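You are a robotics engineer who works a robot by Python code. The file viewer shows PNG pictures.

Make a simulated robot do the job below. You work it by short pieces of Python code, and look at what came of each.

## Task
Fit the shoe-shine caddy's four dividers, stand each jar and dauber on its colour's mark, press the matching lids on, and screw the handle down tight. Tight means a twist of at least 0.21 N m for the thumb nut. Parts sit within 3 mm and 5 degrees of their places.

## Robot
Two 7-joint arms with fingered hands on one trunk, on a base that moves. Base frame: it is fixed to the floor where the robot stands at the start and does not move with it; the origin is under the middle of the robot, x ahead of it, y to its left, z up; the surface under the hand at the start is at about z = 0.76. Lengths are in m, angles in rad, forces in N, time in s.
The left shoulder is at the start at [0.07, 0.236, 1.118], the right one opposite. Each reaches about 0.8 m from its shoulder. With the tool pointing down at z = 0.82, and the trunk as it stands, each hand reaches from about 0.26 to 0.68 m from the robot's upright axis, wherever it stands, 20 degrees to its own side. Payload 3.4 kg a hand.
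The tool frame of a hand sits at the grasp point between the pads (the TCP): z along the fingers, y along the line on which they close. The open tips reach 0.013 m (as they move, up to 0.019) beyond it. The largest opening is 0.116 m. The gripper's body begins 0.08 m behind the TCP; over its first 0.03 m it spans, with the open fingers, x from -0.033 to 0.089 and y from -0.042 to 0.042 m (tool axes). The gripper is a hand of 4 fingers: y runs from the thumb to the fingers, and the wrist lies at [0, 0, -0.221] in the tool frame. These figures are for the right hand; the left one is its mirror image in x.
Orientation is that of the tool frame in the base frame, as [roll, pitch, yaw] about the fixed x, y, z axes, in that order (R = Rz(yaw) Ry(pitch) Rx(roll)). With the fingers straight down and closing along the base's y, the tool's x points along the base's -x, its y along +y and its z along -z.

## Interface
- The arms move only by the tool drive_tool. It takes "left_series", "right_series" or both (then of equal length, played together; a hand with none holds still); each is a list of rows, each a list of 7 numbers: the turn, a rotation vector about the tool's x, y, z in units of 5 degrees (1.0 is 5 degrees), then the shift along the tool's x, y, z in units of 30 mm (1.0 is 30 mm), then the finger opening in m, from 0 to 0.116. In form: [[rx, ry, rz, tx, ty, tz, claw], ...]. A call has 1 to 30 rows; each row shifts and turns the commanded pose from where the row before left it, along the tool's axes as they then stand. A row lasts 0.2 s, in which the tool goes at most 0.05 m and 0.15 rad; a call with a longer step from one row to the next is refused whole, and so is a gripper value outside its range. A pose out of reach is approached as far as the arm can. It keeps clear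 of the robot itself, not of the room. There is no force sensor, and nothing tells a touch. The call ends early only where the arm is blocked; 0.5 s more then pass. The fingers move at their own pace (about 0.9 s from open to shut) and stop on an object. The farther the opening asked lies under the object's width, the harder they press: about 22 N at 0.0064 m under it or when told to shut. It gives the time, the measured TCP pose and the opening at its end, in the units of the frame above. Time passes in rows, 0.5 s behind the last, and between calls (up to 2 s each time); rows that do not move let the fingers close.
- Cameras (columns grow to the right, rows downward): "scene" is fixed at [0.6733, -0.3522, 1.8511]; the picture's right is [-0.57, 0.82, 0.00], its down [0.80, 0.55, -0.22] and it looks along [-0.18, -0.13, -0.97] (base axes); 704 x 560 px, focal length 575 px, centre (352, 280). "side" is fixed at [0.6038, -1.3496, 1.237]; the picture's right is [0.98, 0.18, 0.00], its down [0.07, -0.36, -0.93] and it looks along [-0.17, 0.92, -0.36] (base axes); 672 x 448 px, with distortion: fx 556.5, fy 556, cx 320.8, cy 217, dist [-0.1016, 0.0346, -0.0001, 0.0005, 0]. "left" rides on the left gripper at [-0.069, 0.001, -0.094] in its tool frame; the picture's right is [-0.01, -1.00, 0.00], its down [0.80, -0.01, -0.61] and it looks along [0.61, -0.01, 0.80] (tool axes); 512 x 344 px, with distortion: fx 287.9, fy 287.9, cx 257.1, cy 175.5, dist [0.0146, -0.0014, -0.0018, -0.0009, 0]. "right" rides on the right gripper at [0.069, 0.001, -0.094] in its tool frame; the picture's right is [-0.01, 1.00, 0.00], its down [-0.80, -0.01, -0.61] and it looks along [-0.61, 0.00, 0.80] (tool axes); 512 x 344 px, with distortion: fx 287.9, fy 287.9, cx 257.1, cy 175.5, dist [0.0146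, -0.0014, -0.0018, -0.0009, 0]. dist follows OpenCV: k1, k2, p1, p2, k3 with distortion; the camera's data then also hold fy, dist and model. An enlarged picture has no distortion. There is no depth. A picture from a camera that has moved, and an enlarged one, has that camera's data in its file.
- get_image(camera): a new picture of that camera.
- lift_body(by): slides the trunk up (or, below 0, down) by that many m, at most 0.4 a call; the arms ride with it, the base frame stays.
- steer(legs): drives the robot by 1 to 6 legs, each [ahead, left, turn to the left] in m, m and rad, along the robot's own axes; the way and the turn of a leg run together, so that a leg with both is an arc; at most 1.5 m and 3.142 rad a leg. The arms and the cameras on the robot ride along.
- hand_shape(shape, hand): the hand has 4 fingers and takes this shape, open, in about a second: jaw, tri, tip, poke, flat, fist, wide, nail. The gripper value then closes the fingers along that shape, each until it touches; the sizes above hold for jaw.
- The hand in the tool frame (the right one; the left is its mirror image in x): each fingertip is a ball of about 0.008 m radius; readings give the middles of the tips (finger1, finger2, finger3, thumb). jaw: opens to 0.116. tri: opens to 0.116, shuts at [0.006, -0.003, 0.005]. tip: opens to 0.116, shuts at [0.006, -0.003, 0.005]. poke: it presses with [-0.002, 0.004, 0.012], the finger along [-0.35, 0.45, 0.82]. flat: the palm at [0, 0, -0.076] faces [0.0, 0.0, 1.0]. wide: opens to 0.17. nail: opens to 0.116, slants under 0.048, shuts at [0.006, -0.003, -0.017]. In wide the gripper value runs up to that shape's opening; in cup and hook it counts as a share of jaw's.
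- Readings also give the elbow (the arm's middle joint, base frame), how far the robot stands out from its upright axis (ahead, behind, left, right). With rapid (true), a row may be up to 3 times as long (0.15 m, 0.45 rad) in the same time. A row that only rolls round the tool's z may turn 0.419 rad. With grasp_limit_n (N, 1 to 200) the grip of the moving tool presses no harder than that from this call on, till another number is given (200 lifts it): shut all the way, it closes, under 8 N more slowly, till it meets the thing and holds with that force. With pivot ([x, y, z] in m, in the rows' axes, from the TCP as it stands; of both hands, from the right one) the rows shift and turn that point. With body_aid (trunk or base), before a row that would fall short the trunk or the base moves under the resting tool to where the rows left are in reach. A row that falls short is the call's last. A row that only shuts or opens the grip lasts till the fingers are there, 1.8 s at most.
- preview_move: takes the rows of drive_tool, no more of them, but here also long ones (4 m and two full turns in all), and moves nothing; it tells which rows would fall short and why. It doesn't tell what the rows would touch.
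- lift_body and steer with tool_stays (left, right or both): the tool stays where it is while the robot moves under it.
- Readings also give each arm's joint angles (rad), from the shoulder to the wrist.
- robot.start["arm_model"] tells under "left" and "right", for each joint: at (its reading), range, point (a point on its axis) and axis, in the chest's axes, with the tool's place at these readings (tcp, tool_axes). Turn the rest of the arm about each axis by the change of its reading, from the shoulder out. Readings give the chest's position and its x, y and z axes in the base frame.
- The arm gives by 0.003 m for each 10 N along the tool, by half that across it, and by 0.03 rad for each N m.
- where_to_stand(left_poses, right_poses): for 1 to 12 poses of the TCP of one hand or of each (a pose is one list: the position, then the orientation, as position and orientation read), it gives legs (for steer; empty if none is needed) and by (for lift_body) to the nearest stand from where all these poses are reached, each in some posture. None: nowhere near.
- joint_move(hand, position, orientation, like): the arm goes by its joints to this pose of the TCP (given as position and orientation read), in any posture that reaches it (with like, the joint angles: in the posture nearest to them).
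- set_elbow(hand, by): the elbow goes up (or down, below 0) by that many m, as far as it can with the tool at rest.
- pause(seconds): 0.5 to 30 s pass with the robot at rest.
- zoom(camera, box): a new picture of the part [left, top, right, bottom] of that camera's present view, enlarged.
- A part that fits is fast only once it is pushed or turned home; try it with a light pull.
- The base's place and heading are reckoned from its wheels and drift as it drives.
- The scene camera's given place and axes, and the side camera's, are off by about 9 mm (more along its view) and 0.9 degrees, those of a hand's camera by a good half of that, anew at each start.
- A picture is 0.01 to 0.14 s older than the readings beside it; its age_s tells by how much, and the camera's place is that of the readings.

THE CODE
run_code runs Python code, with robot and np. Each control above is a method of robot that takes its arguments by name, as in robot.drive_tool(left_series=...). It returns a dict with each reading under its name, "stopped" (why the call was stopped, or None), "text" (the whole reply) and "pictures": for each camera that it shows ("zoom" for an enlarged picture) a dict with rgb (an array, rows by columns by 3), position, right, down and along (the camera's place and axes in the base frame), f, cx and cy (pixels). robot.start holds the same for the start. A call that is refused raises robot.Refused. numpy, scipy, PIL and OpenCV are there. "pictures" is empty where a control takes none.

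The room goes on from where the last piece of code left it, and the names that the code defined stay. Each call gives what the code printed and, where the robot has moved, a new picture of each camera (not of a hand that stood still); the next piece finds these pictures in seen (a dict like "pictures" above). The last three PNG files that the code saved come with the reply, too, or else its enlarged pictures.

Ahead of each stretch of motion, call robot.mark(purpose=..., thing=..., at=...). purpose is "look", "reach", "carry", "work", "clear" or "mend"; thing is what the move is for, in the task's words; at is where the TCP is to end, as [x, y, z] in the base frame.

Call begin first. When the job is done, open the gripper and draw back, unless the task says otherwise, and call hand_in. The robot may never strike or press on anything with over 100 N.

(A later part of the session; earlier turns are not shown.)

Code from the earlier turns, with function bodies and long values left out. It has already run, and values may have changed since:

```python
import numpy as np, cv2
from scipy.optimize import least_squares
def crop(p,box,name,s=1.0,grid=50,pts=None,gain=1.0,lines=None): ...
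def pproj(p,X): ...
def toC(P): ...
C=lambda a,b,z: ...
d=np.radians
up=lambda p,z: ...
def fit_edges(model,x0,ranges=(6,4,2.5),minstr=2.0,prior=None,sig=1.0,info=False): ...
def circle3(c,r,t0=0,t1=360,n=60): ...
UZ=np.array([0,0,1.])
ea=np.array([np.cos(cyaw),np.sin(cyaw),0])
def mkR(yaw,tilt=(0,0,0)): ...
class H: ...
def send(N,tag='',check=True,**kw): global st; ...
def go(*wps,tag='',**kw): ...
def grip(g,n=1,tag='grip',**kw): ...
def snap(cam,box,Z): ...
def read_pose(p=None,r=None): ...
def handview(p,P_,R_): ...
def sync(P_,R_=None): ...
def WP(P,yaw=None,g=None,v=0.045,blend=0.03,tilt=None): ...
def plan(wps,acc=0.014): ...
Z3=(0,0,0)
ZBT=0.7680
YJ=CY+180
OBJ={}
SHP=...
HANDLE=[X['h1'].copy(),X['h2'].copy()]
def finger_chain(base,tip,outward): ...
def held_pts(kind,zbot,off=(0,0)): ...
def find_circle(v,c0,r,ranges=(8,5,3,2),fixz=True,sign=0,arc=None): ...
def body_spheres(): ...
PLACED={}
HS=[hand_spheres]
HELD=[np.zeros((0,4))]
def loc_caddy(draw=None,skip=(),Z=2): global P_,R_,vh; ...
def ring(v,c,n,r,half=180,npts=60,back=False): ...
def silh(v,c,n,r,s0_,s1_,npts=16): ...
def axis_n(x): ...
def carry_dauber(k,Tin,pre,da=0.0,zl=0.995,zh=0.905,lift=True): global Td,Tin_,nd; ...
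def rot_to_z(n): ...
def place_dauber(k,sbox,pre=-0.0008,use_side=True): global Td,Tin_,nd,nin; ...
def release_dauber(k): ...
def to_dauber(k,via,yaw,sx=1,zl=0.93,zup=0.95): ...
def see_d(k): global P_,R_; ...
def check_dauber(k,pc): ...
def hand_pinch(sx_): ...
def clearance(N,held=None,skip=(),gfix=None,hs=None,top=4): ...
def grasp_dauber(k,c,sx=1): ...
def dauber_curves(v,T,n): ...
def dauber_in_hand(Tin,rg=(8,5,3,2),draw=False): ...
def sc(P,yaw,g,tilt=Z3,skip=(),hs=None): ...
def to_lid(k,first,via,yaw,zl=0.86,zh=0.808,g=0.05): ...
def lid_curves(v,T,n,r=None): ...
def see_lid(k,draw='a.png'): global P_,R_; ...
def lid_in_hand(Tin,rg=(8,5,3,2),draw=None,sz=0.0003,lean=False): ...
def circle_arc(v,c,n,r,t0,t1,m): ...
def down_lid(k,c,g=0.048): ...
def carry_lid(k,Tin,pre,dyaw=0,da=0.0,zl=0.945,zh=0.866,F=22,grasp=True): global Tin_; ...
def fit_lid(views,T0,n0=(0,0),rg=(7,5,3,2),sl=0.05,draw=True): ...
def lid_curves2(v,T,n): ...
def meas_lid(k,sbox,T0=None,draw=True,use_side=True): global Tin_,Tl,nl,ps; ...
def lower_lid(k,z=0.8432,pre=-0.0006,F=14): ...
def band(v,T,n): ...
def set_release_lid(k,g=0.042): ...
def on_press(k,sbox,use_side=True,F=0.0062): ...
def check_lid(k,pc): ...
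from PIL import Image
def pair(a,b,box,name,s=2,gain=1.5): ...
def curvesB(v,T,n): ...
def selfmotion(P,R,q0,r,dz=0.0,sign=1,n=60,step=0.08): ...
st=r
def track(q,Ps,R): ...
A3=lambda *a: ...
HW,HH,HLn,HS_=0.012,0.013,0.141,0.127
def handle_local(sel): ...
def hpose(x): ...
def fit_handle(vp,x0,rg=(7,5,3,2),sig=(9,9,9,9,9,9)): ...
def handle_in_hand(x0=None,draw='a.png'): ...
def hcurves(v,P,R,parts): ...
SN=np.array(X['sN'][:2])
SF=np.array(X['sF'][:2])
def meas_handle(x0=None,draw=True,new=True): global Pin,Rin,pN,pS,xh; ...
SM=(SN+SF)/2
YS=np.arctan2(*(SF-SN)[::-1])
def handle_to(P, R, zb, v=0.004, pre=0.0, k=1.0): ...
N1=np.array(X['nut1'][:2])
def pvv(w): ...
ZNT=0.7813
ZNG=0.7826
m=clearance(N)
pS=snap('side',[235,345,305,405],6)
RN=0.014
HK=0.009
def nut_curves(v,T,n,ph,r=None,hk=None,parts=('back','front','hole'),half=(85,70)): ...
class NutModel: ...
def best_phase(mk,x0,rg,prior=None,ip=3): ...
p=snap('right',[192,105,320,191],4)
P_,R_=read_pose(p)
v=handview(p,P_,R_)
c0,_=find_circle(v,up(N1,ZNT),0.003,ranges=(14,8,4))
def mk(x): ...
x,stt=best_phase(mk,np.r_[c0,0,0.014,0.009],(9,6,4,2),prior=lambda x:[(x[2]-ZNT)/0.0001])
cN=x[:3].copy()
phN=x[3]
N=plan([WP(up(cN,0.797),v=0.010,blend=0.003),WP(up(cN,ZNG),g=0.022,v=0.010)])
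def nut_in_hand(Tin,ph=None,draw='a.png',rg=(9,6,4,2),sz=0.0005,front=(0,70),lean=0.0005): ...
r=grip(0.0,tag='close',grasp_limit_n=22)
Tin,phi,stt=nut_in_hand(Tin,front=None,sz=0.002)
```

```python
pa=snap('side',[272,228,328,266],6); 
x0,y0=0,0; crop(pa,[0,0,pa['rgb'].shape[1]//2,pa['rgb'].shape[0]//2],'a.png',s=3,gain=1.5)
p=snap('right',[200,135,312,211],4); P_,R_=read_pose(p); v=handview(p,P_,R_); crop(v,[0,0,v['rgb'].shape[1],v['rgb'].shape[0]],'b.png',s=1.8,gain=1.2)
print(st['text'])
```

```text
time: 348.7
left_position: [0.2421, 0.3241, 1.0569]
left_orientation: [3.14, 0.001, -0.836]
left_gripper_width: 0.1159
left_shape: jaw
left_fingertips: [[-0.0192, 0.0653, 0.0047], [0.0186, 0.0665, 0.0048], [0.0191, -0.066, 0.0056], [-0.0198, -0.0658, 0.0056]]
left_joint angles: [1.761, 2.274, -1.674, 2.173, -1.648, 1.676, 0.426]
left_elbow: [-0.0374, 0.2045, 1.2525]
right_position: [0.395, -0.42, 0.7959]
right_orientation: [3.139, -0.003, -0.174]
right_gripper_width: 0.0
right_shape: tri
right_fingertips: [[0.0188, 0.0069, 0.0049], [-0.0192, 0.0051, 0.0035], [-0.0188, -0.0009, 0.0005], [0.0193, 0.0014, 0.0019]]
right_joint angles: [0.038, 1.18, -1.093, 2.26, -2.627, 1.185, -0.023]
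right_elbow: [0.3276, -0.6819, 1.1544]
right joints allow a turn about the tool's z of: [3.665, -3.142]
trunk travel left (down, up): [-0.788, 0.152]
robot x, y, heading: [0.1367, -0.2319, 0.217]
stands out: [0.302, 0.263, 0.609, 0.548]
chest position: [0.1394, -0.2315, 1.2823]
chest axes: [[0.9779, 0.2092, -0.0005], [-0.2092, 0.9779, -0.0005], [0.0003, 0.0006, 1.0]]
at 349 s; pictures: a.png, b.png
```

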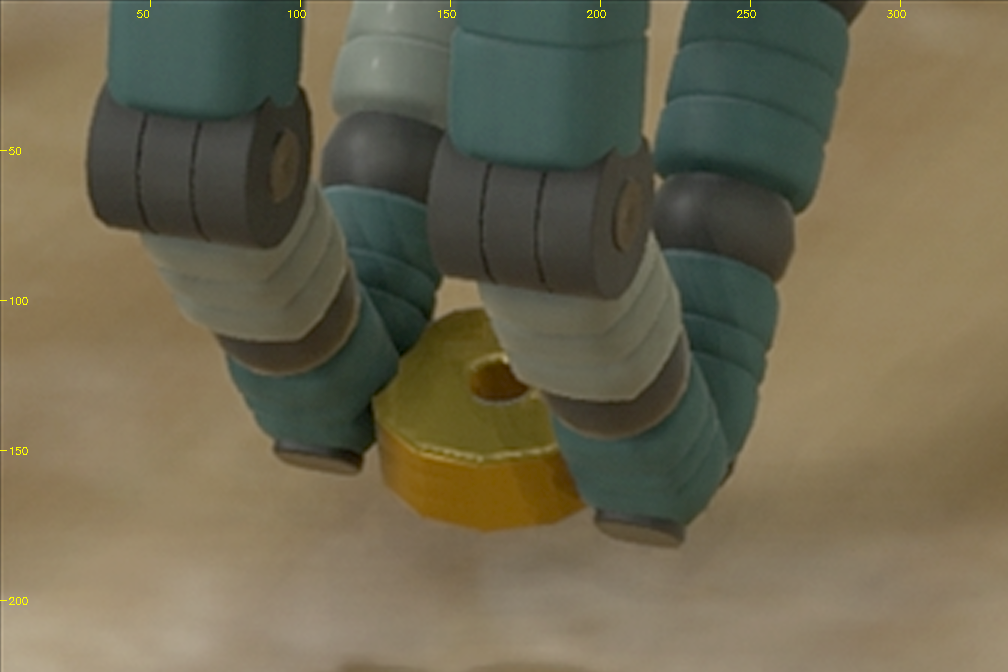

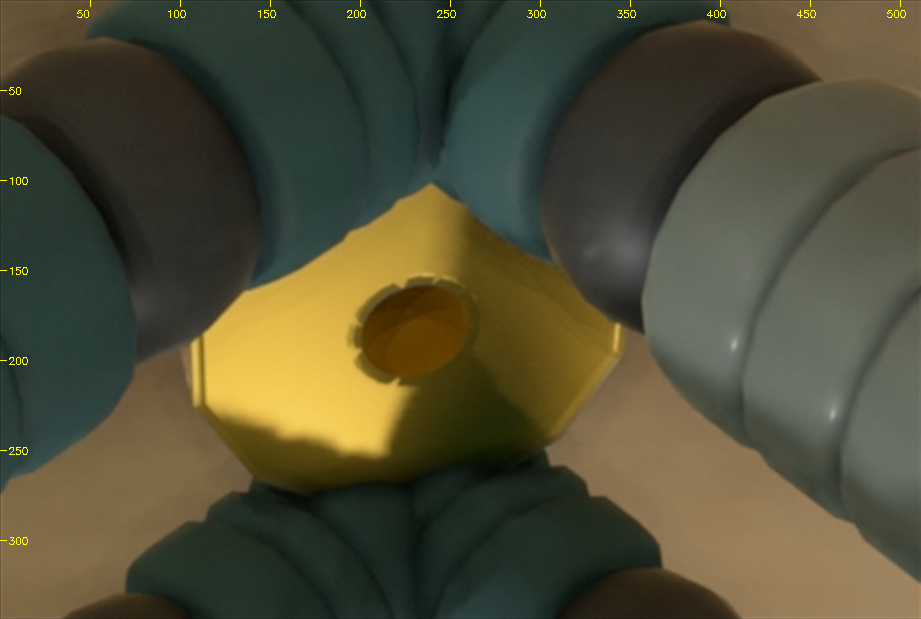

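```python
robot.mark(purpose='mend',thing='thumb nut',at=[float(cN[0]-0.019*np.cos(d(350))),float(cN[1]-0.019*np.sin(d(350))),0.782])
go(WP(H.P+[0,0,-0.0115],v=0.005),tag='set down'); print(st['right_position'])
grip(0.040,tag='open')
def see_nut(c,ph=None,box=(192,120,320,206),draw='a.png',front=(0,70),z=ZNT):
    global P_,R_
    p=snap('right',list(box),4); P_,R_=read_pose(p); v=handview(p,P_,R_)
    c0,_=find_circle(v,up(c,z),0.003,ranges=(16,8,4))
    def mk(x):
        m=NutModel(v,c0,UZ,x[3],front=front); return lambda x:m(x[:3],UZ,x[3])
    x,stt=best_phase(mk,np.r_[c0,0],(9,6,4,2),prior=lambda x:[(x[2]-z)/0.001]); print('nut vs expected mm',np.round((x[:3]-up(c,z))*1000,1),'in tool',np.round(R_.T@(x[:3]-P_)*1000,1),'phase %.1f'%(np.degrees(x[3])%30),stt)
    if draw: crop(v,[0,0,512,344],draw,s=1.8,gain=1.3,lines=[pproj(v,q) for _,q in mk(x)(x)])
    return x[:3],x[3],stt
cN,phN,stt=see_nut(cN+A3(-0.001,-0.002,0))
```

```text
set down t=349.7 stopped None read-cmd mm [-1.7 -1.1  1.9] dyaw 0.03 tilt [-0.18 -0.14] w 0.0 q [0.035, 1.157, -1.101, 2.217, -2.641, 1.166, -0.033]
[0.3954, -0.4193, 0.785]
open t=350.8 stopped None read-cmd mm [-1.5 -0.6  1.8] dyaw 0.03 tilt [-0.18 -0.14] w 0.0407 q [0.035, 1.154, -1.101, 2.217, -2.641, 1.168, -0.033]
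nut vs expected mm [1.3 2.8 0.7] in tool [ 1.1 -1.8  3. ] phase 29.4 (101, 113, 0.36)
at 351 s; pictures: scene, right, side, a.png
```

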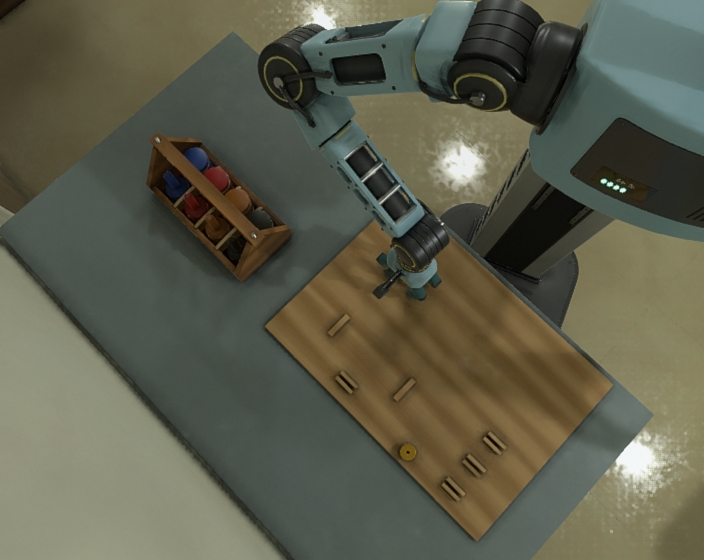

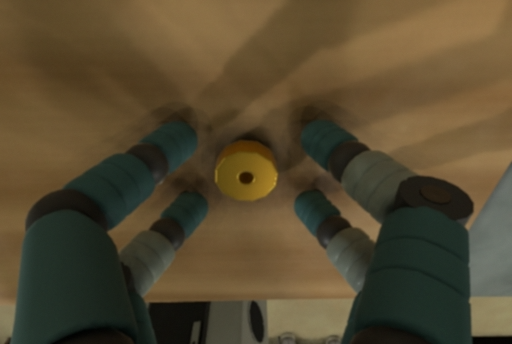

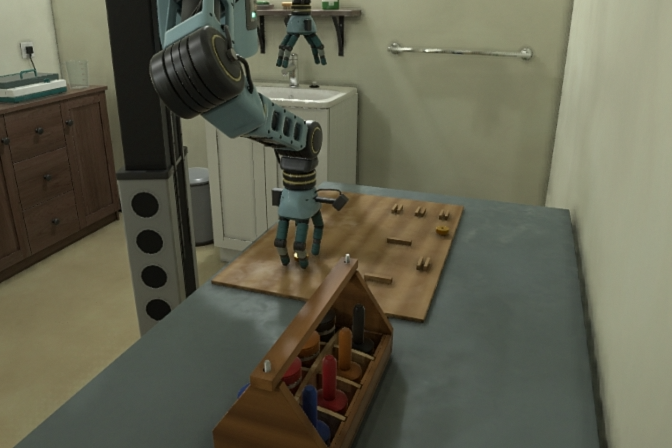

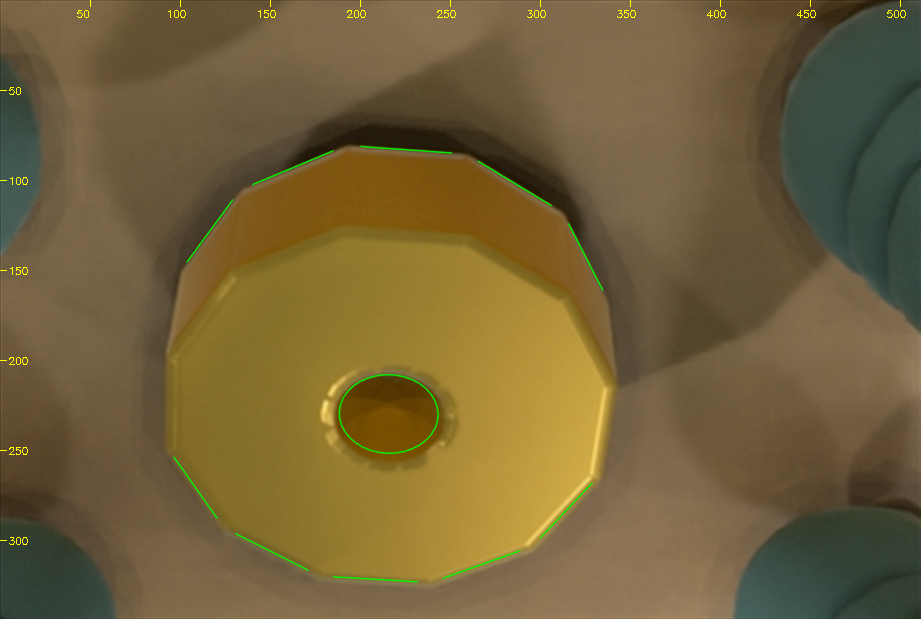

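```python
YP=344.4; sync(P_); tgt=cN-mkR(YP)[:,0]*0.019+[0,0,0.0004]
N=plan([WP(tgt,YP,g=0.038,v=0.008)]); OBJ['n1']=up(cN,ZBT); clearance(N); send(N,'slide'); print(st['right_position'])
BXN=(192,80,320,166)
c1,phN,stt=see_nut(cN,box=BXN,front=(0,50)); Tin=R_.T@(c1-P_)
```

```text
clearance mm: hand-top 1.4 (z 0.782), hand-n1 5.0 (z 0.782), hand-gable 174.9 (z 0.785), hand-wall 186.5 (z 0.785)
slide t=352.3 stopped None read-cmd mm [-0.2  0.2 -1.3] dyaw -0.21 tilt [-0.09  0.02] w 0.0389 q [-0.01, 1.133, -1.105, 2.234, -2.697, 1.182, 0.099]
[0.3789, -0.4121, 0.7811]
nut vs expected mm [0.9 0.5 0.6] in tool [20.1 -0.3 -0.1] phase 28.9 (62, 99, 0.27)
at 352 s; pictures: scene, right, side, a.png
```

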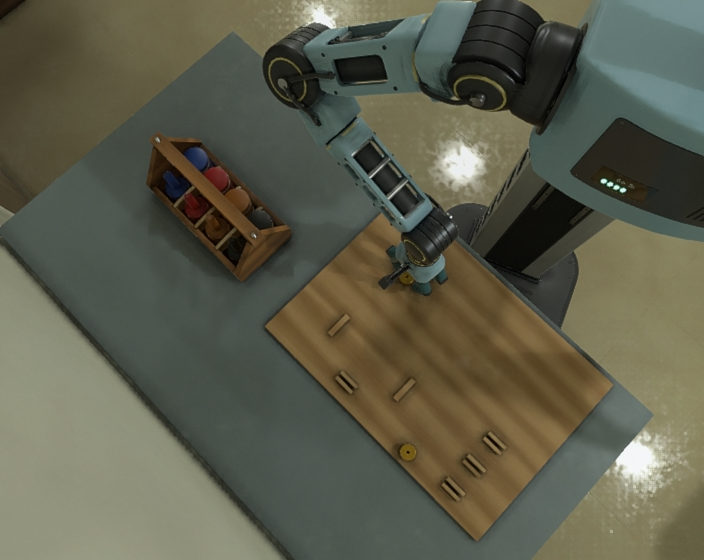

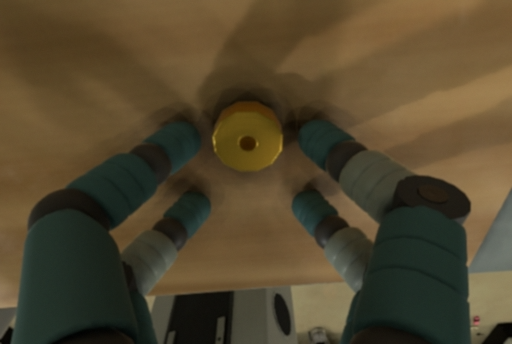

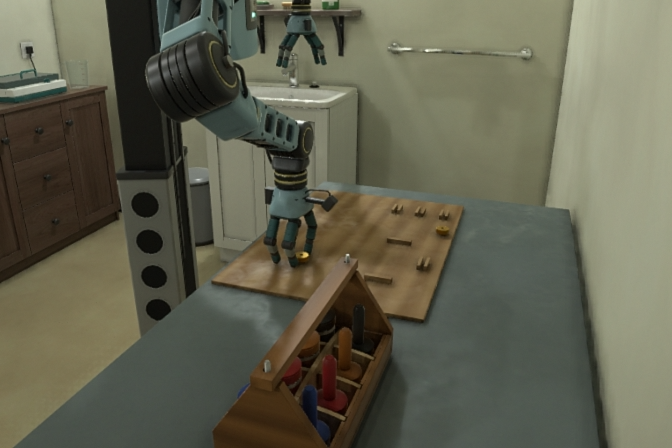

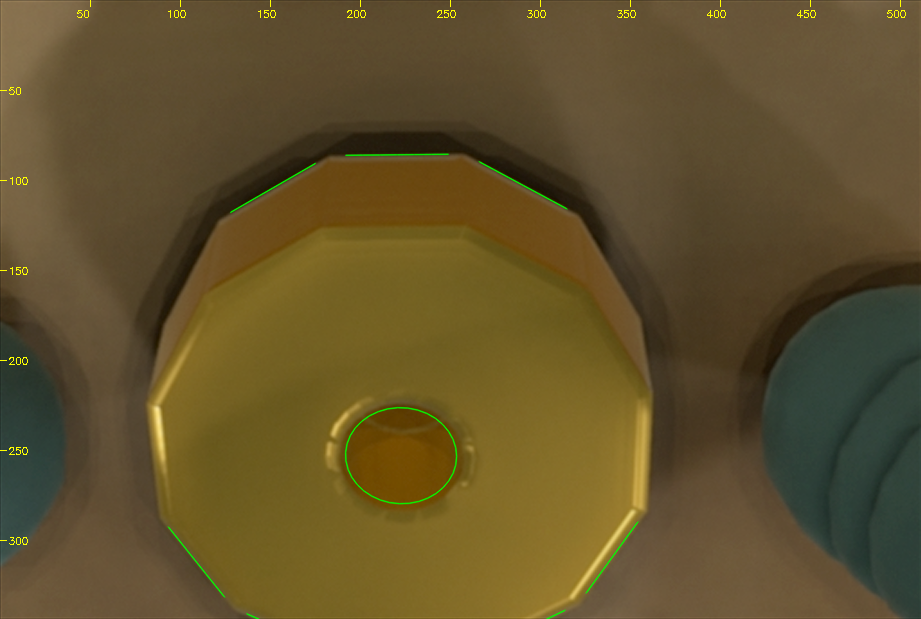

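```python
BXN=(188,95,316,181)
def nut_in_hand(Tin,phi=None,draw='a.png',rg=(9,6,4,2),sz=0.002,lean=0.05):
    p=snap('right',list(BXN),4); P0,R0=read_pose(p); v=handview(p,P0,R0); T0=P0+R0@Tin; n0=-R0[:,2]; yw=np.arctan2(R0[1,0],R0[0,0])
    def mk(x):
        m=NutModel(v,T0,n0,x[3],front=(0,50),back=(110,180),topfront=(0,50)); return lambda x:m(x[:3],axis_n(x[4:]),x[3])
    pr=lambda x:np.r_[(x[2]-T0[2])/sz,(x[4:]-n0[:2]/n0[2])/lean]; x0=np.r_[T0,0 if phi is None else phi+yw,n0[:2]/n0[2]]
    x,stt=best_phase(mk,x0,rg,pr) if phi is None else fit_edges(mk(x0),x0,rg,prior=pr)
    Tin=R0.T@(x[:3]-P0); nin=R0.T@axis_n(x[4:]); print('nut top in tool mm',np.round(Tin*1000,1),'phase in tool %.1f'%(np.degrees(x[3]-yw)%30),'lean in tool',np.round(np.degrees(nin[:2]),1),stt)
    if draw: crop(v,[0,0,512,344],draw,s=1.8,gain=1.3,lines=[pproj(v,q) for _,q in mk(x)(x)])
    return Tin,x[3]-yw,nin,stt
r=grip(0.019,tag='pinch',grasp_limit_n=14); print(r['right_fingertips'])
robot.mark(purpose='carry',thing='thumb nut',at=[float(SF[0]),float(SF[1]),0.915])
go(WP(H.P+[0,0,0.012],v=0.008),tag='lift'); print(st['right_fingertips'])
Tin,phi,nin,stt=nut_in_hand(Tin,phi=d(15))
```

```text
pinch t=353.7 stopped None read-cmd mm [-0.1  0.4 -1.3] dyaw -0.16 tilt [-0.06  0.14] w 0.023 q [-0.01, 1.133, -1.105, 2.232, -2.695, 1.183, 0.098]
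[[0.0185, 0.0192, 0.0038], [-0.0191, 0.0077, 0.0008], [-0.0187, -0.0074, 0.0011], [0.0199, -0.0202, 0.0043]]
lift t=354.8 stopped None read-cmd mm [ 0.  -0.3 -0.9] dyaw -0.16 tilt [-0.06  0.14] w 0.0228 q [-0.005, 1.154, -1.094, 2.272, -2.681, 1.204, 0.105]
[[0.0183, 0.0182, 0.0046], [-0.0183, 0.0106, 0.0026], [-0.0192, -0.0112, 0.0011], [0.0175, -0.0202, 0.0037]]
nut top in tool mm [21.4 -0.1 -1.3] phase in tool 15.4 lean in tool [-4.5 -0.1] (97, 113, 0.42)
at 355 s; pictures: scene, right, side, a.png
```

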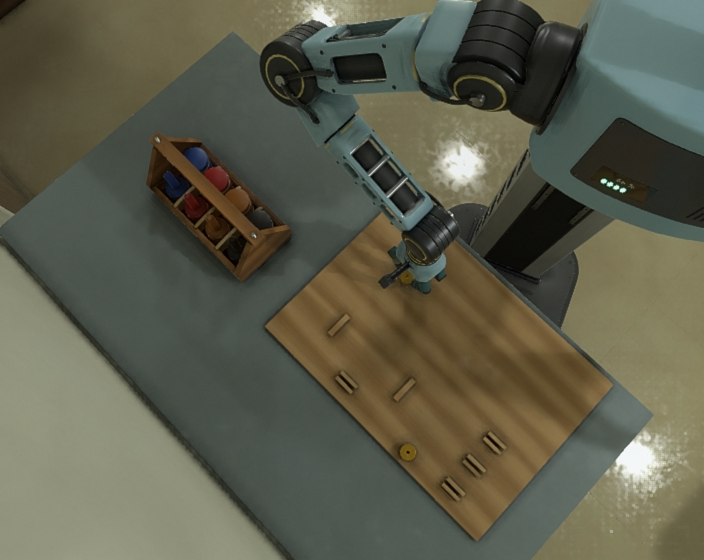

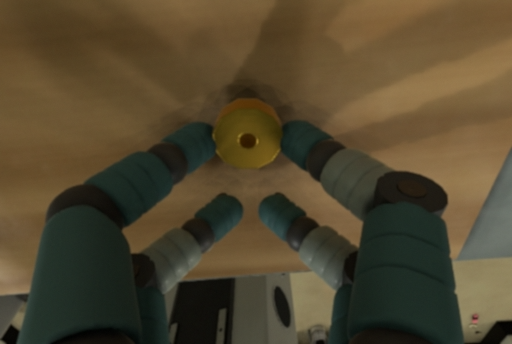

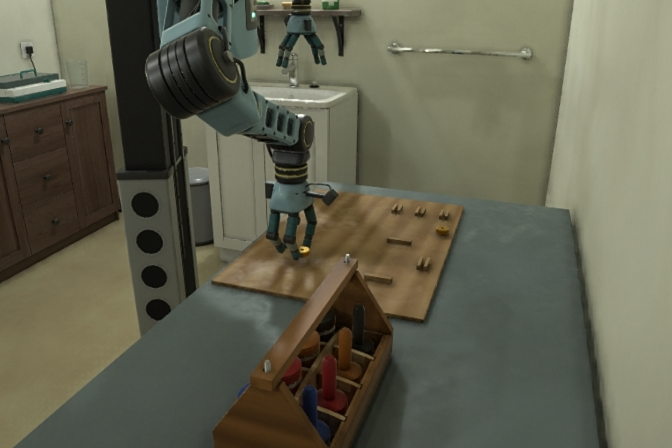

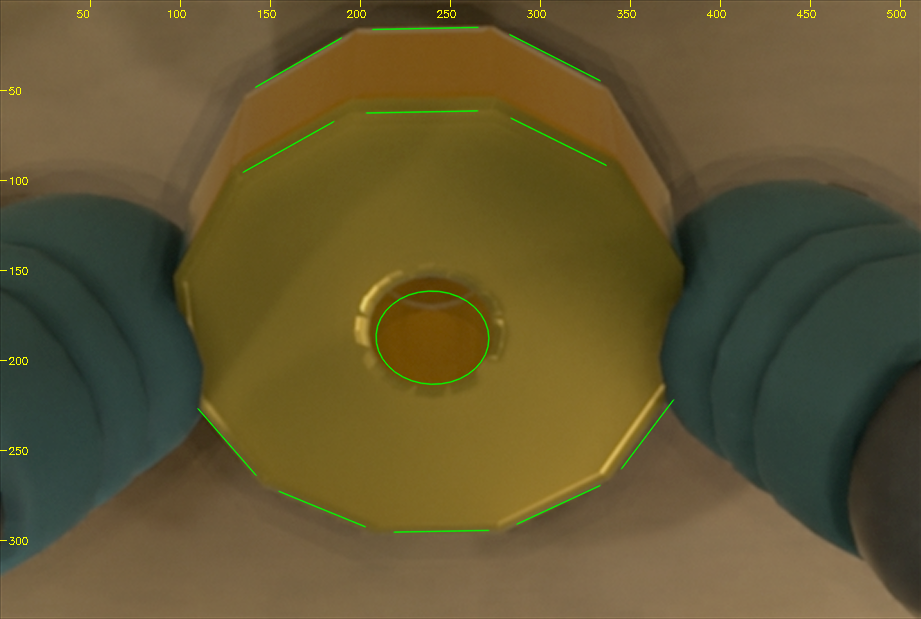

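```python
def nut_in_hand(Tin,phi=None,draw='a.png',rg=(9,6,4,2),sz=0.002,lean=0.02):
    p=snap('right',list(BXN),4); P0,R0=read_pose(p); v=handview(p,P0,R0); T0=P0+R0@Tin; n0=-R0[:,2]; yw=np.arctan2(R0[1,0],R0[0,0])
    def mk(x):
        m=NutModel(v,T0,n0,x[3],front=(0,50),back=(110,180)); return lambda x:m(x[:3],axis_n(x[4:]),x[3])
    pr=lambda x:np.r_[(x[2]-T0[2])/sz,(x[4:]-n0[:2]/n0[2])/lean]; x0=np.r_[T0,0 if phi is None else phi+yw,n0[:2]/n0[2]]
    x,stt=best_phase(mk,x0,rg,pr) if phi is None else fit_edges(mk(x0),x0,rg,prior=pr)
    Tin=R0.T@(x[:3]-P0); nin=R0.T@axis_n(x[4:]); print('nut top in tool mm',np.round(Tin*1000,1),'phase in tool %.1f'%(np.degrees(x[3]-yw)%30),'lean in tool',np.round(np.degrees(nin[:2]),1),stt)
    if draw: crop(v,[0,0,512,344],draw,s=1.8,gain=1.3,lines=[pproj(v,q) for _,q in mk(x)(x)])
    return Tin,x[3]-yw,nin,stt
Tin,phi,nin,stt=nut_in_hand(A3(0.021,0,-0.0005),phi=d(15),draw=None)
pF=snap('scene',[135,115,205,171],6); pN=snap('scene',[220,205,290,261],6); pS=snap('side',[235,345,305,405],6)
vp=[(pF,[('faredge',0.06,0.135),('end',1)]),(pN,[('faredge',-0.135,-0.07),('low',-0.12,-0.07),('end',-1)]),(pS,[('end',1),('endlow',1),('endside',1),('faredge',0.105,0.139),('low',0.09,0.118)])]
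xH,stt=fit_handle(vp,np.r_[SM,0.898,YS,0,0],rg=(7,5,3,2),sig=(9,9,0.0005,9,0.001,0.002)); PH,RHn=hpose(xH)
print('handle off',np.round((toC(PH)-toC(up(SM,0.898)))*1000,2),np.degrees(xH[3:]-[YS,0,0]),stt)
PLACED['H']=[c_ for x0_,x1_ in ((-0.14,-0.08),(-0.08,0.0),(0,0.08),(0.08,0.14)) for c_ in hcurves(pF,PH,RHn,[('edge',x0_,x1_)])]+hcurves(pF,PH,RHn,[('end',1),('end',-1)])
HANDLE[0]=PH+RHn@A3(HS_,0,0); HANDLE[1]=PH-RHn@A3(HS_,0,0)
OBJ.pop('n1'); Y0=392
def hand_nut(g):
    S=body_spheres()
    for sx in(-1,1):
        for sy in(-1,1): S+=finger_chain(A3(0.019*sx,0.028*sy,-0.075),A3(0.019*sx,(0.0195 if sx>0 else 0.010)*sy,0.0045),A3(0,sy,0.))
    return np.array(S)
HS[0]=hand_nut
tgt=up(SF,0.932)-mkR(Y0)@A3(Tin[0],Tin[1],0)
N=plan([WP(up(H.P,0.815)+[0.01,0,0],blend=0.015),WP(A3(0.47,-0.48,0.875),blend=0.06),WP(C(0.21,0,0.95),blend=0.06),WP(up(tgt,0.95),Y0,blend=0.012),WP(tgt,v=0.012)])
m=clearance(N,held_pts('n',0.013+Tin[2],Tin[:2])); assert m>0.005
HELD[0]=np.array([[Tin[0],Tin[1],0.005,0.015]]); send(N,'carry'); print(st['right_elbow'],st['right_fingertips'])
pF=snap('scene',[125,105,195,161],6); pS=snap('side',[235,330,305,390],6)
crop(pF,[0,0,500,400],'b.png',s=1.8,gain=1.4); crop(pS,[0,0,500,400],'c.png',s=1.8,gain=1.4); loc_caddy(draw='a.png')
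```

```text
nut top in tool mm [20.8 -0.3  1.1] phase in tool 14.4 lean in tool [0.8 1.9] (84, 92, 0.41)
handle off [ 0.1  -0.7   0.14] [-0.0301  0.123   0.0216] (199, 208, 0.3)
clearance mm: held-stud 13.9 (z 0.932), hand-stud 16.9 (z 0.932), hand-top 17.4 (z 0.798), held-handle 19.7 (z 0.932)
carry t=360.3 stopped None read-cmd mm [-1.   1.7  0.6] dyaw 0.03 tilt [-0.12  0.13] w 0.02 q [0.648, 1.81, -1.59, 1.021, -0.805, 0.962, -2.962]
[0.2923, -0.7189, 1.3083] [[0.0196, 0.0181, 0.0051], [-0.0188, 0.012, 0.0033], [-0.0187, -0.0115, 0.0029], [0.0178, -0.0187, 0.0046]]
locate (93, 94, 0.38) vs read mm [-0.5 -1.1  2.9] | true-cmd mm [-2.  -0.   3.1] dyaw -0.00 tilt [-0.12  0.21]
at 360 s; pictures: scene, right, side, b.png, c.png, a.png
```

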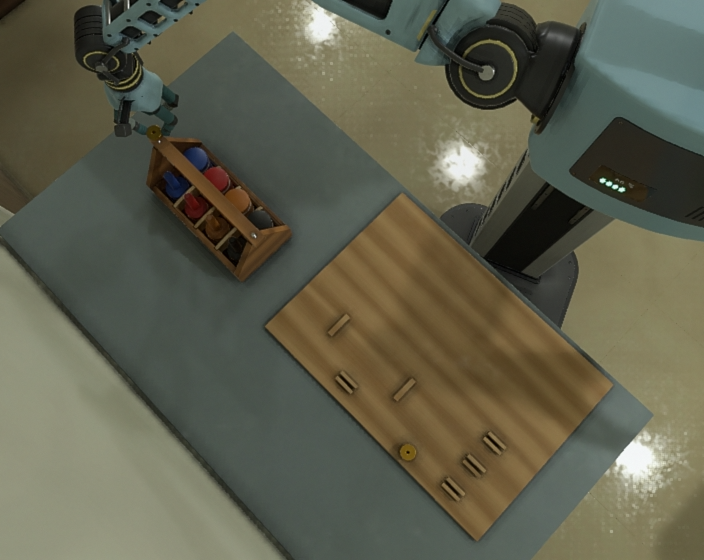

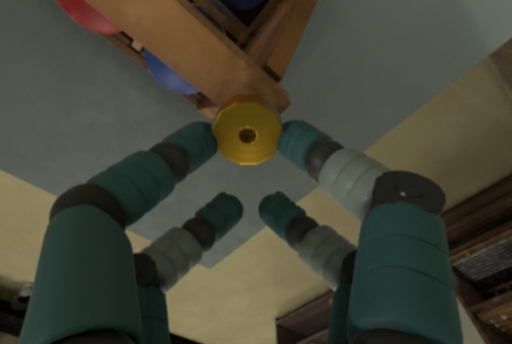

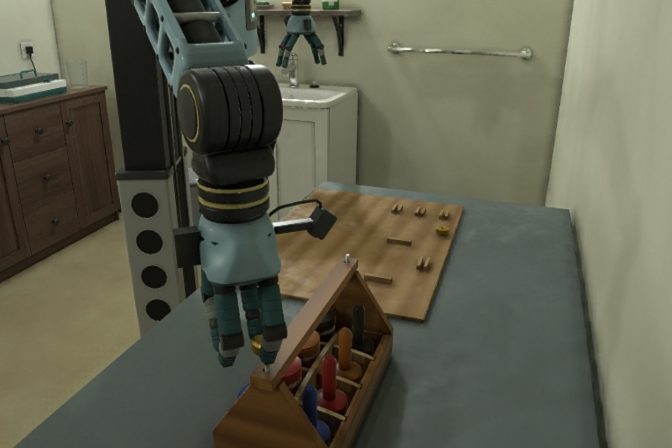

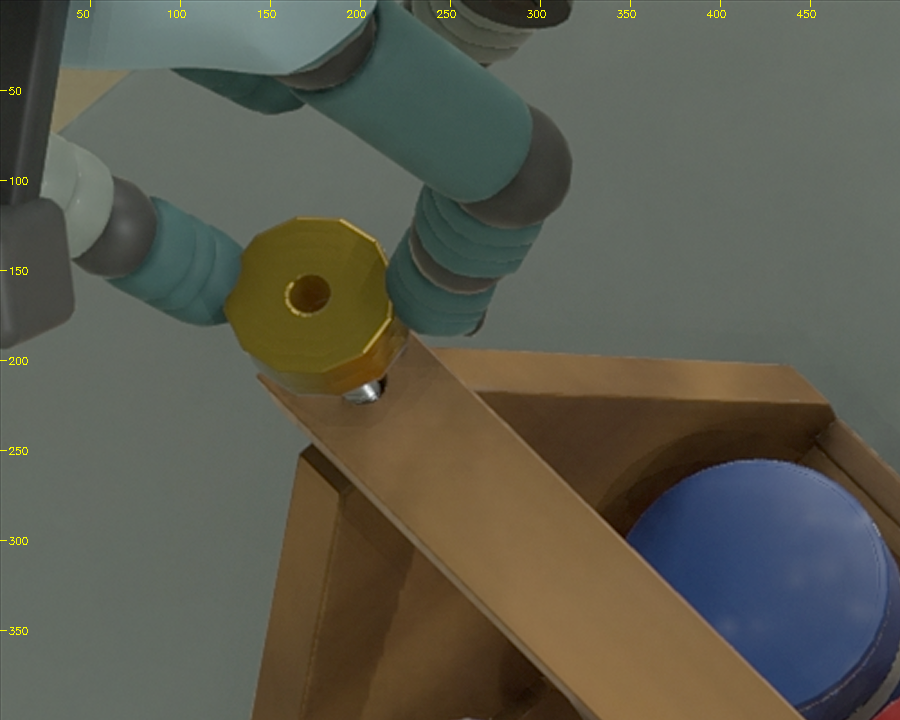

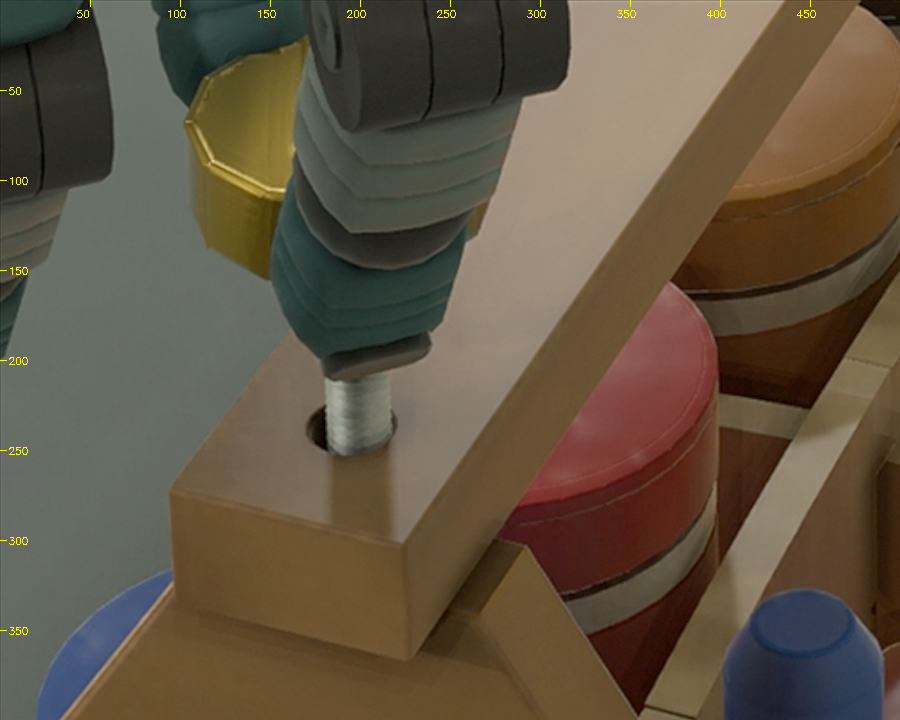

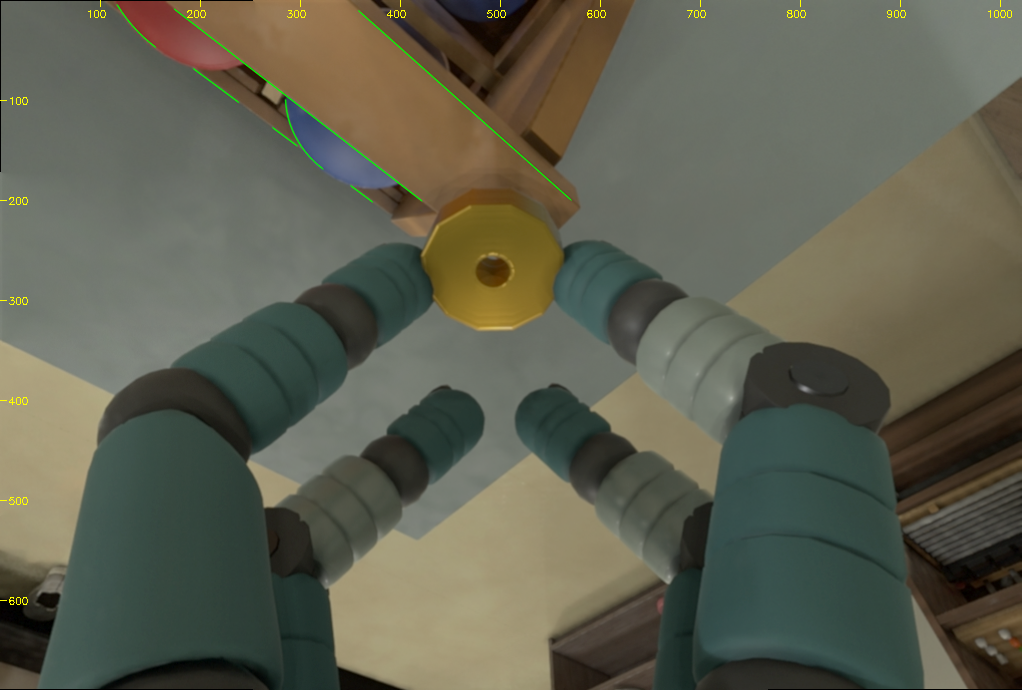

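```python
def fit_nut(specs,T0,ph0,n0=(0,0),rg=(9,6,4,2),sl=0.2,draw=True,boxes=None):
    ms=[NutModel(v,T0,axis_n(np.array(n0)),ph0,**kw) for v,kw in specs]
    mdl=lambda x:[c_ for m in ms for c_ in m(x[:3],axis_n(x[4:]),x[3])]
    x,stt=fit_edges(mdl,np.r_[T0,ph0,n0],rg,prior=lambda x:np.r_[(x[4:]-n0)/sl,(x[2]-T0[2])/0.004]); n=axis_n(x[4:])
    if draw:
        for m,nm in zip(ms,('a.png','b.png','c.png')):
            uv=pproj(m.v,x[None,:3])[0]; w=130 if m.v['cam']!='right' else 170; bx=[max(0,int(uv[0]-w)),max(0,int(uv[1]-w*0.75)),int(uv[0]+w),int(uv[1]+w*1.1)]
            bx[2]=min(bx[2],m.v['rgb'].shape[1]); bx[3]=min(bx[3],m.v['rgb'].shape[0])
            crop(m.v,bx,nm,s=400/w,gain=1.4,grid=100,lines=[pproj(m.v,q) for _,q in m(x[:3],n,x[3])])
    return x[:3],n,x[3],stt
Tin,phi,nin,stt=nut_in_hand(A3(0.0215,0,0.0),phi=d(15),lean=0.3,sz=0.004,draw='c.png',rg=(14,9,6,4,2))
yw=np.arctan2(R_[1,0],R_[0,0]); n0=R_@nin; T0=P_+R_@Tin
Tn,nn,ph,stt=fit_nut([(pF,dict(back=(100,180),front=(0,50))),(pS,dict(back=(100,150),front=(25,80),hole=False))],T0,phi+yw,n0[:2]/n0[2])
print('nut bottom - stud',np.round((toC(Tn-nn*0.013)-toC(up(SF,0)))*1000,2),'lean world',np.degrees(nn[:2]),'in tool',np.degrees((R_.T@nn)[:2]),np.round(R_.T@(Tn-P_)*1000,1),stt)
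```

```text
nut top in tool mm [22.4 -0.8  1.3] phase in tool 16.3 lean in tool [ 0.7 -4.1] (70, 92, 0.33)
nut bottom - stud [  1.92  -0.17 919.46] lean world [-5.8378  5.6464] in tool [-2.1948 -7.8936] [23.2 -2.6  2.7] (116, 148, 0.5)
at 360 s; pictures: c.png, a.png, b.png
```

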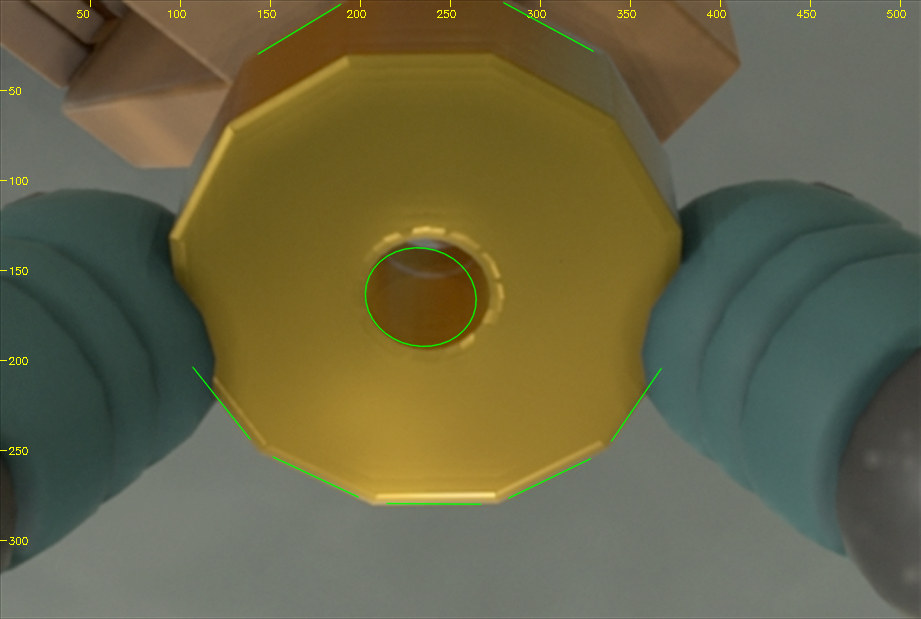

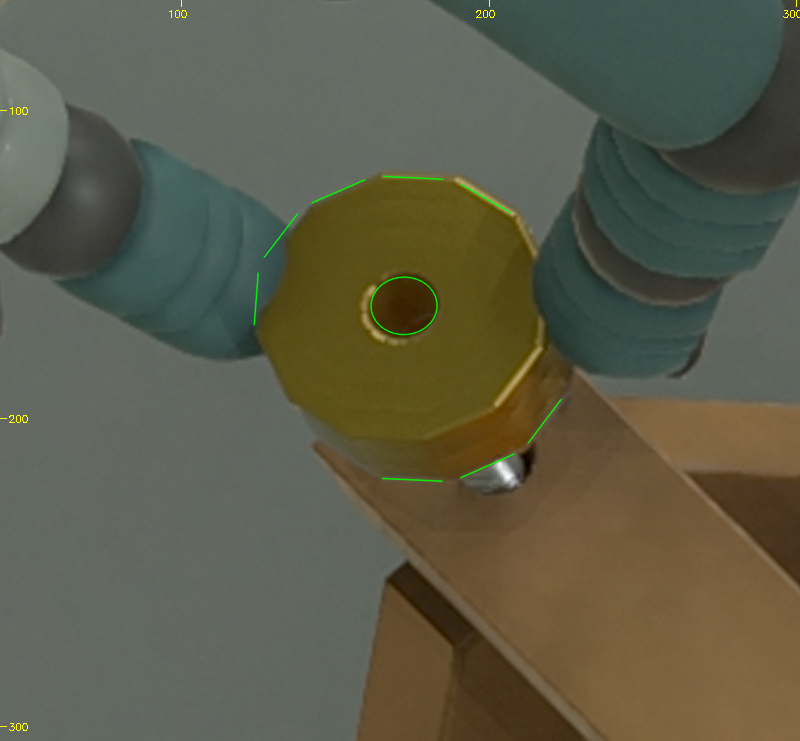

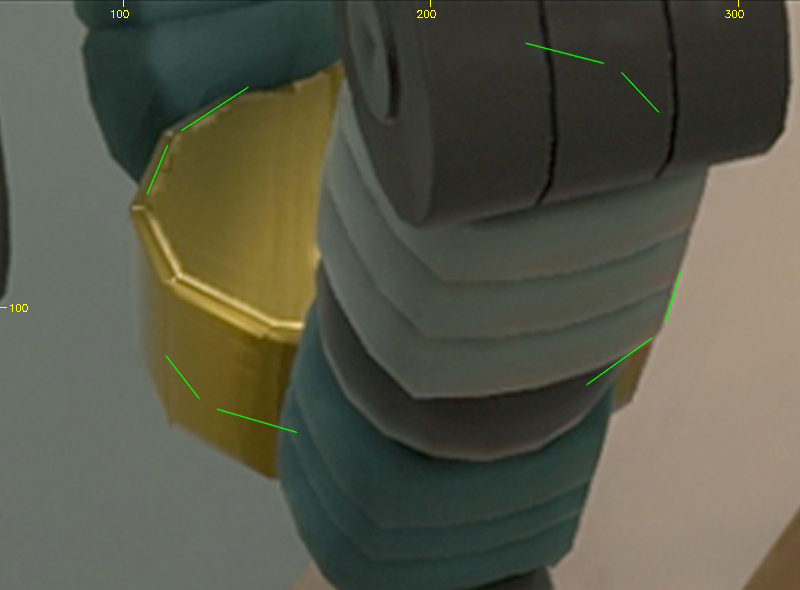

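```python
def nut_verts(T,n,ph):
    e1=A3(1.,0,0)-n*n[0]; e1/=np.linalg.norm(e1); e2=np.cross(n,e1); a=ph+np.arange(12)*np.pi/6; E=np.outer(np.cos(a),e1)+np.outer(np.sin(a),e2)
    return T-n*0.0004+E*0.0139,T-n*HK+E*0.014
p=snap('right',list(BXN),4); P0,R0=read_pose(p); vn=handview(p,P0,R0)
sc_=lambda L:np.array([[100+(x-181)/3.08,100+(y-111)/3.08] for x,y in L]); sd_=lambda L:np.array([[100+(x-122)/3.08,100+(y-307)/3.08] for x,y in L])
obs=[(vn,0,np.array([(349,54),(497,53),(617,118),(683,230),(227,126),(169,236),(264,452),(372,504),(499,503),(607,448)])/1.8),
     (pF,0,sc_([(379,174),(458,177),(521,213),(545,347),(497,411),(425,441),(347,439),(290,400),(257,333),(309,205)])),(pF,1,sc_([(372,479),(450,481)])),
     (pS,0,sd_([(130,207),(172,284),(270,341),(165,134)])),(pS,1,sd_([(170,425),(272,479),(632,402)]))]
def resn(x):
    out=[]
    for v,k_,uv in obs:
        T=x[:3]+(x[6:9] if v['cam']=='right' else 0); q=pproj(v,nut_verts(T,axis_n(x[4:6]),x[3])[k_]); D=uv[:,None]-q[None]; j=np.linalg.norm(D,axis=2).argmin(1); out.append(D[np.arange(len(uv)),j].ravel())
    return np.r_[np.concatenate(out),x[6:9]/0.002]
sol=least_squares(resn,np.r_[up(SF,0.932),phi+yw,0,0,0,0,0],x_scale=[1e-3]*3+[0.05]*3+[1e-3]*3,loss='soft_l1'); x=sol.x; Tn=x[:3]; nn=axis_n(x[4:6]); ph=x[3]
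print(np.round(resn(x),1)); print('nut bottom - stud',np.round((toC(Tn-nn*0.013)-toC(up(SF,0)))*1000,2),'lean world',np.degrees(nn[:2]),'lean in tool',np.degrees((R0.T@nn)[:2]),'hand offset',x[6:9]*1000,'in tool',R0.T@(Tn+x[6:9]-P0)*1000)
```

```text
[ 0.5 -0.2  2.2  0.3  0.  -0.5  0.1  0.1 -1.1  1.1 -0.9 -0.4  2.7 -0.3 -0.6 -0.1  0.2  0.2 -1.1  0.1 -0.7 -0.2  0.4 -0.3  1.  -0.9  1.9 -0.6  1.1  0.8  0.5
 -0.  -0.1  0.4  1.2  0.2  0.2 -1.2 -0.7 -0.6 -2.1  0.1 -1.4 -0.4 -0.6 -1.3  1.3 -0.3  0.9  1.4 -0.6 -0.4  0.1  0.2  0.9  0.6 -0.   0.3  0.9  0.   0.6]
nut bottom - stud [  1.71  -1.9  917.43] lean world [1.2163 0.7519] lean in tool [ 1.1913 -0.0033] hand offset [1.8081 0.0798 1.1488] in tool [23.0316 -0.2828  0.5163]
at 360 s; pictures: 1556_zoom.png
```

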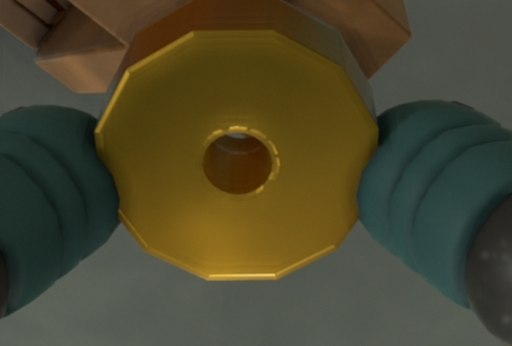

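```python
import cv2
def gold(im):
    f=im.astype(float); r,g,b=f[...,0],f[...,1],f[...,2]; return (g>0.66*r)&(b<0.52*g)&(r>0.9*g)&(r>30)
def track(pa,pb,Ta,Tb0,rad=60,sr=22):
    ua=pproj(pa,Ta[None])[0]; ub=pproj(pb,Tb0[None])[0]; ia=np.round(ua).astype(int); ib=np.round(ub).astype(int)
    def cut(im,c,r_): 
        im=np.pad(im,((200,200),(200,200),(0,0)),mode='edge'); return im[200+c[1]-r_:200+c[1]+r_,200+c[0]-r_:200+c[0]+r_]
    A_=cut(pa['rgb'],ia,rad); B_=cut(pb['rgb'],ib,rad+sr); m=cv2.dilate(gold(A_).astype(np.uint8),np.ones((3,3),np.uint8))
    f=lambda im:np.dstack([cv2.GaussianBlur(gold(im).astype(np.float32),(0,0),1.2)*40,cv2.GaussianBlur(im[...,0].astype(np.float32),(0,0),1.0)-cv2.GaussianBlur(im[...,0].astype(np.float32),(0,0),5.0)])
    m=cv2.dilate(m,np.ones((5,5),np.uint8)).astype(np.float32)
    S=sum(cv2.matchTemplate(np.ascontiguousarray(f(B_)[...,c]),np.ascontiguousarray(f(A_)[...,c]),cv2.TM_SQDIFF,mask=m) for c in range(2)); j,i=np.unravel_index(S.argmin(),S.shape)
    sub=lambda a,b,c:0.5*(a-c)/(a-2*b+c); di=sub(*S[j,i-1:i+2]) if 0<i<2*sr else 0; dj=sub(*S[j-1:j+2,i]) if 0<j<2*sr else 0
    return ib+np.array([i+di,j+dj])-sr+(ua-ia)
def track_nut(refs,Tref,T0,boxes):
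    new=[snap(r_['cam'],b,6) for r_,b in zip(refs,boxes)]; uv=[track(a,b,Tref,T0,rad=60 if a['cam']=='scene' else 95) for a,b in zip(refs,new)]
    s=least_squares(lambda T:np.concatenate([pproj(v,T[None])[0]-u for v,u in zip(new,uv)]),T0,x_scale=1e-3); print('track residual px',np.round(s.fun,1)); return s.x,new
def show_nut(views,T,n,ph,S):
    for v,nm in zip(views,('a.png','b.png','c.png')):
        uv=pproj(v,T[None])[0]; w=130; bx=[max(0,int(uv[0]-w)),max(0,int(uv[1]-w*0.75)),min(int(uv[0]+w),v['rgb'].shape[1]),min(int(uv[1]+w*1.3),v['rgb'].shape[0])]
        t,b=nut_verts(T,n,ph); crop(v,bx,nm,s=3,gain=1.4,grid=100,lines=[pproj(v,np.vstack([t,t[:1]])),pproj(v,np.vstack([b,b[:1]])),pproj(v,circle3(up(S,0.9085),0.002))])
BF=[[125,105,195,161],[235,330,305,390]]; refs=[pF,pS]; Tref=Tn.copy()
dP=up(SF,0.9102)-(Tn-nn*0.013)-mkR(H.yaw)[:,0]*0.0004
go(WP(H.P+[dP[0],dP[1],-0.002],v=0.004,blend=0.001),WP(H.P+dP,v=0.005),tag='near',grasp_limit_n=9)
Tn,new=track_nut(refs,Tref,Tn+dP,BF); print('nut bottom - stud',np.round((toC(Tn-nn*0.013)-toC(up(SF,0)))*1000,2)); show_nut(new,Tn,nn,ph,SF)
p=snap('right',[188,80,316,166],4); Image.fromarray(p['rgb']).save('c.png')
```

```text
near t=361.1 stopped None read-cmd mm [-1.3  0.1  0.8] dyaw 0.03 tilt [-0.12  0.13] w 0.0207 q [0.651, 1.773, -1.607, 0.972, -0.784, 0.963, -2.983]
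track residual px [-0.2  0.3 -0.2 -0.1]
nut bottom - stud [ -1.32   0.93 909.49]
at 361 s; pictures: scene, right, side, a.png, b.png, c.png
```

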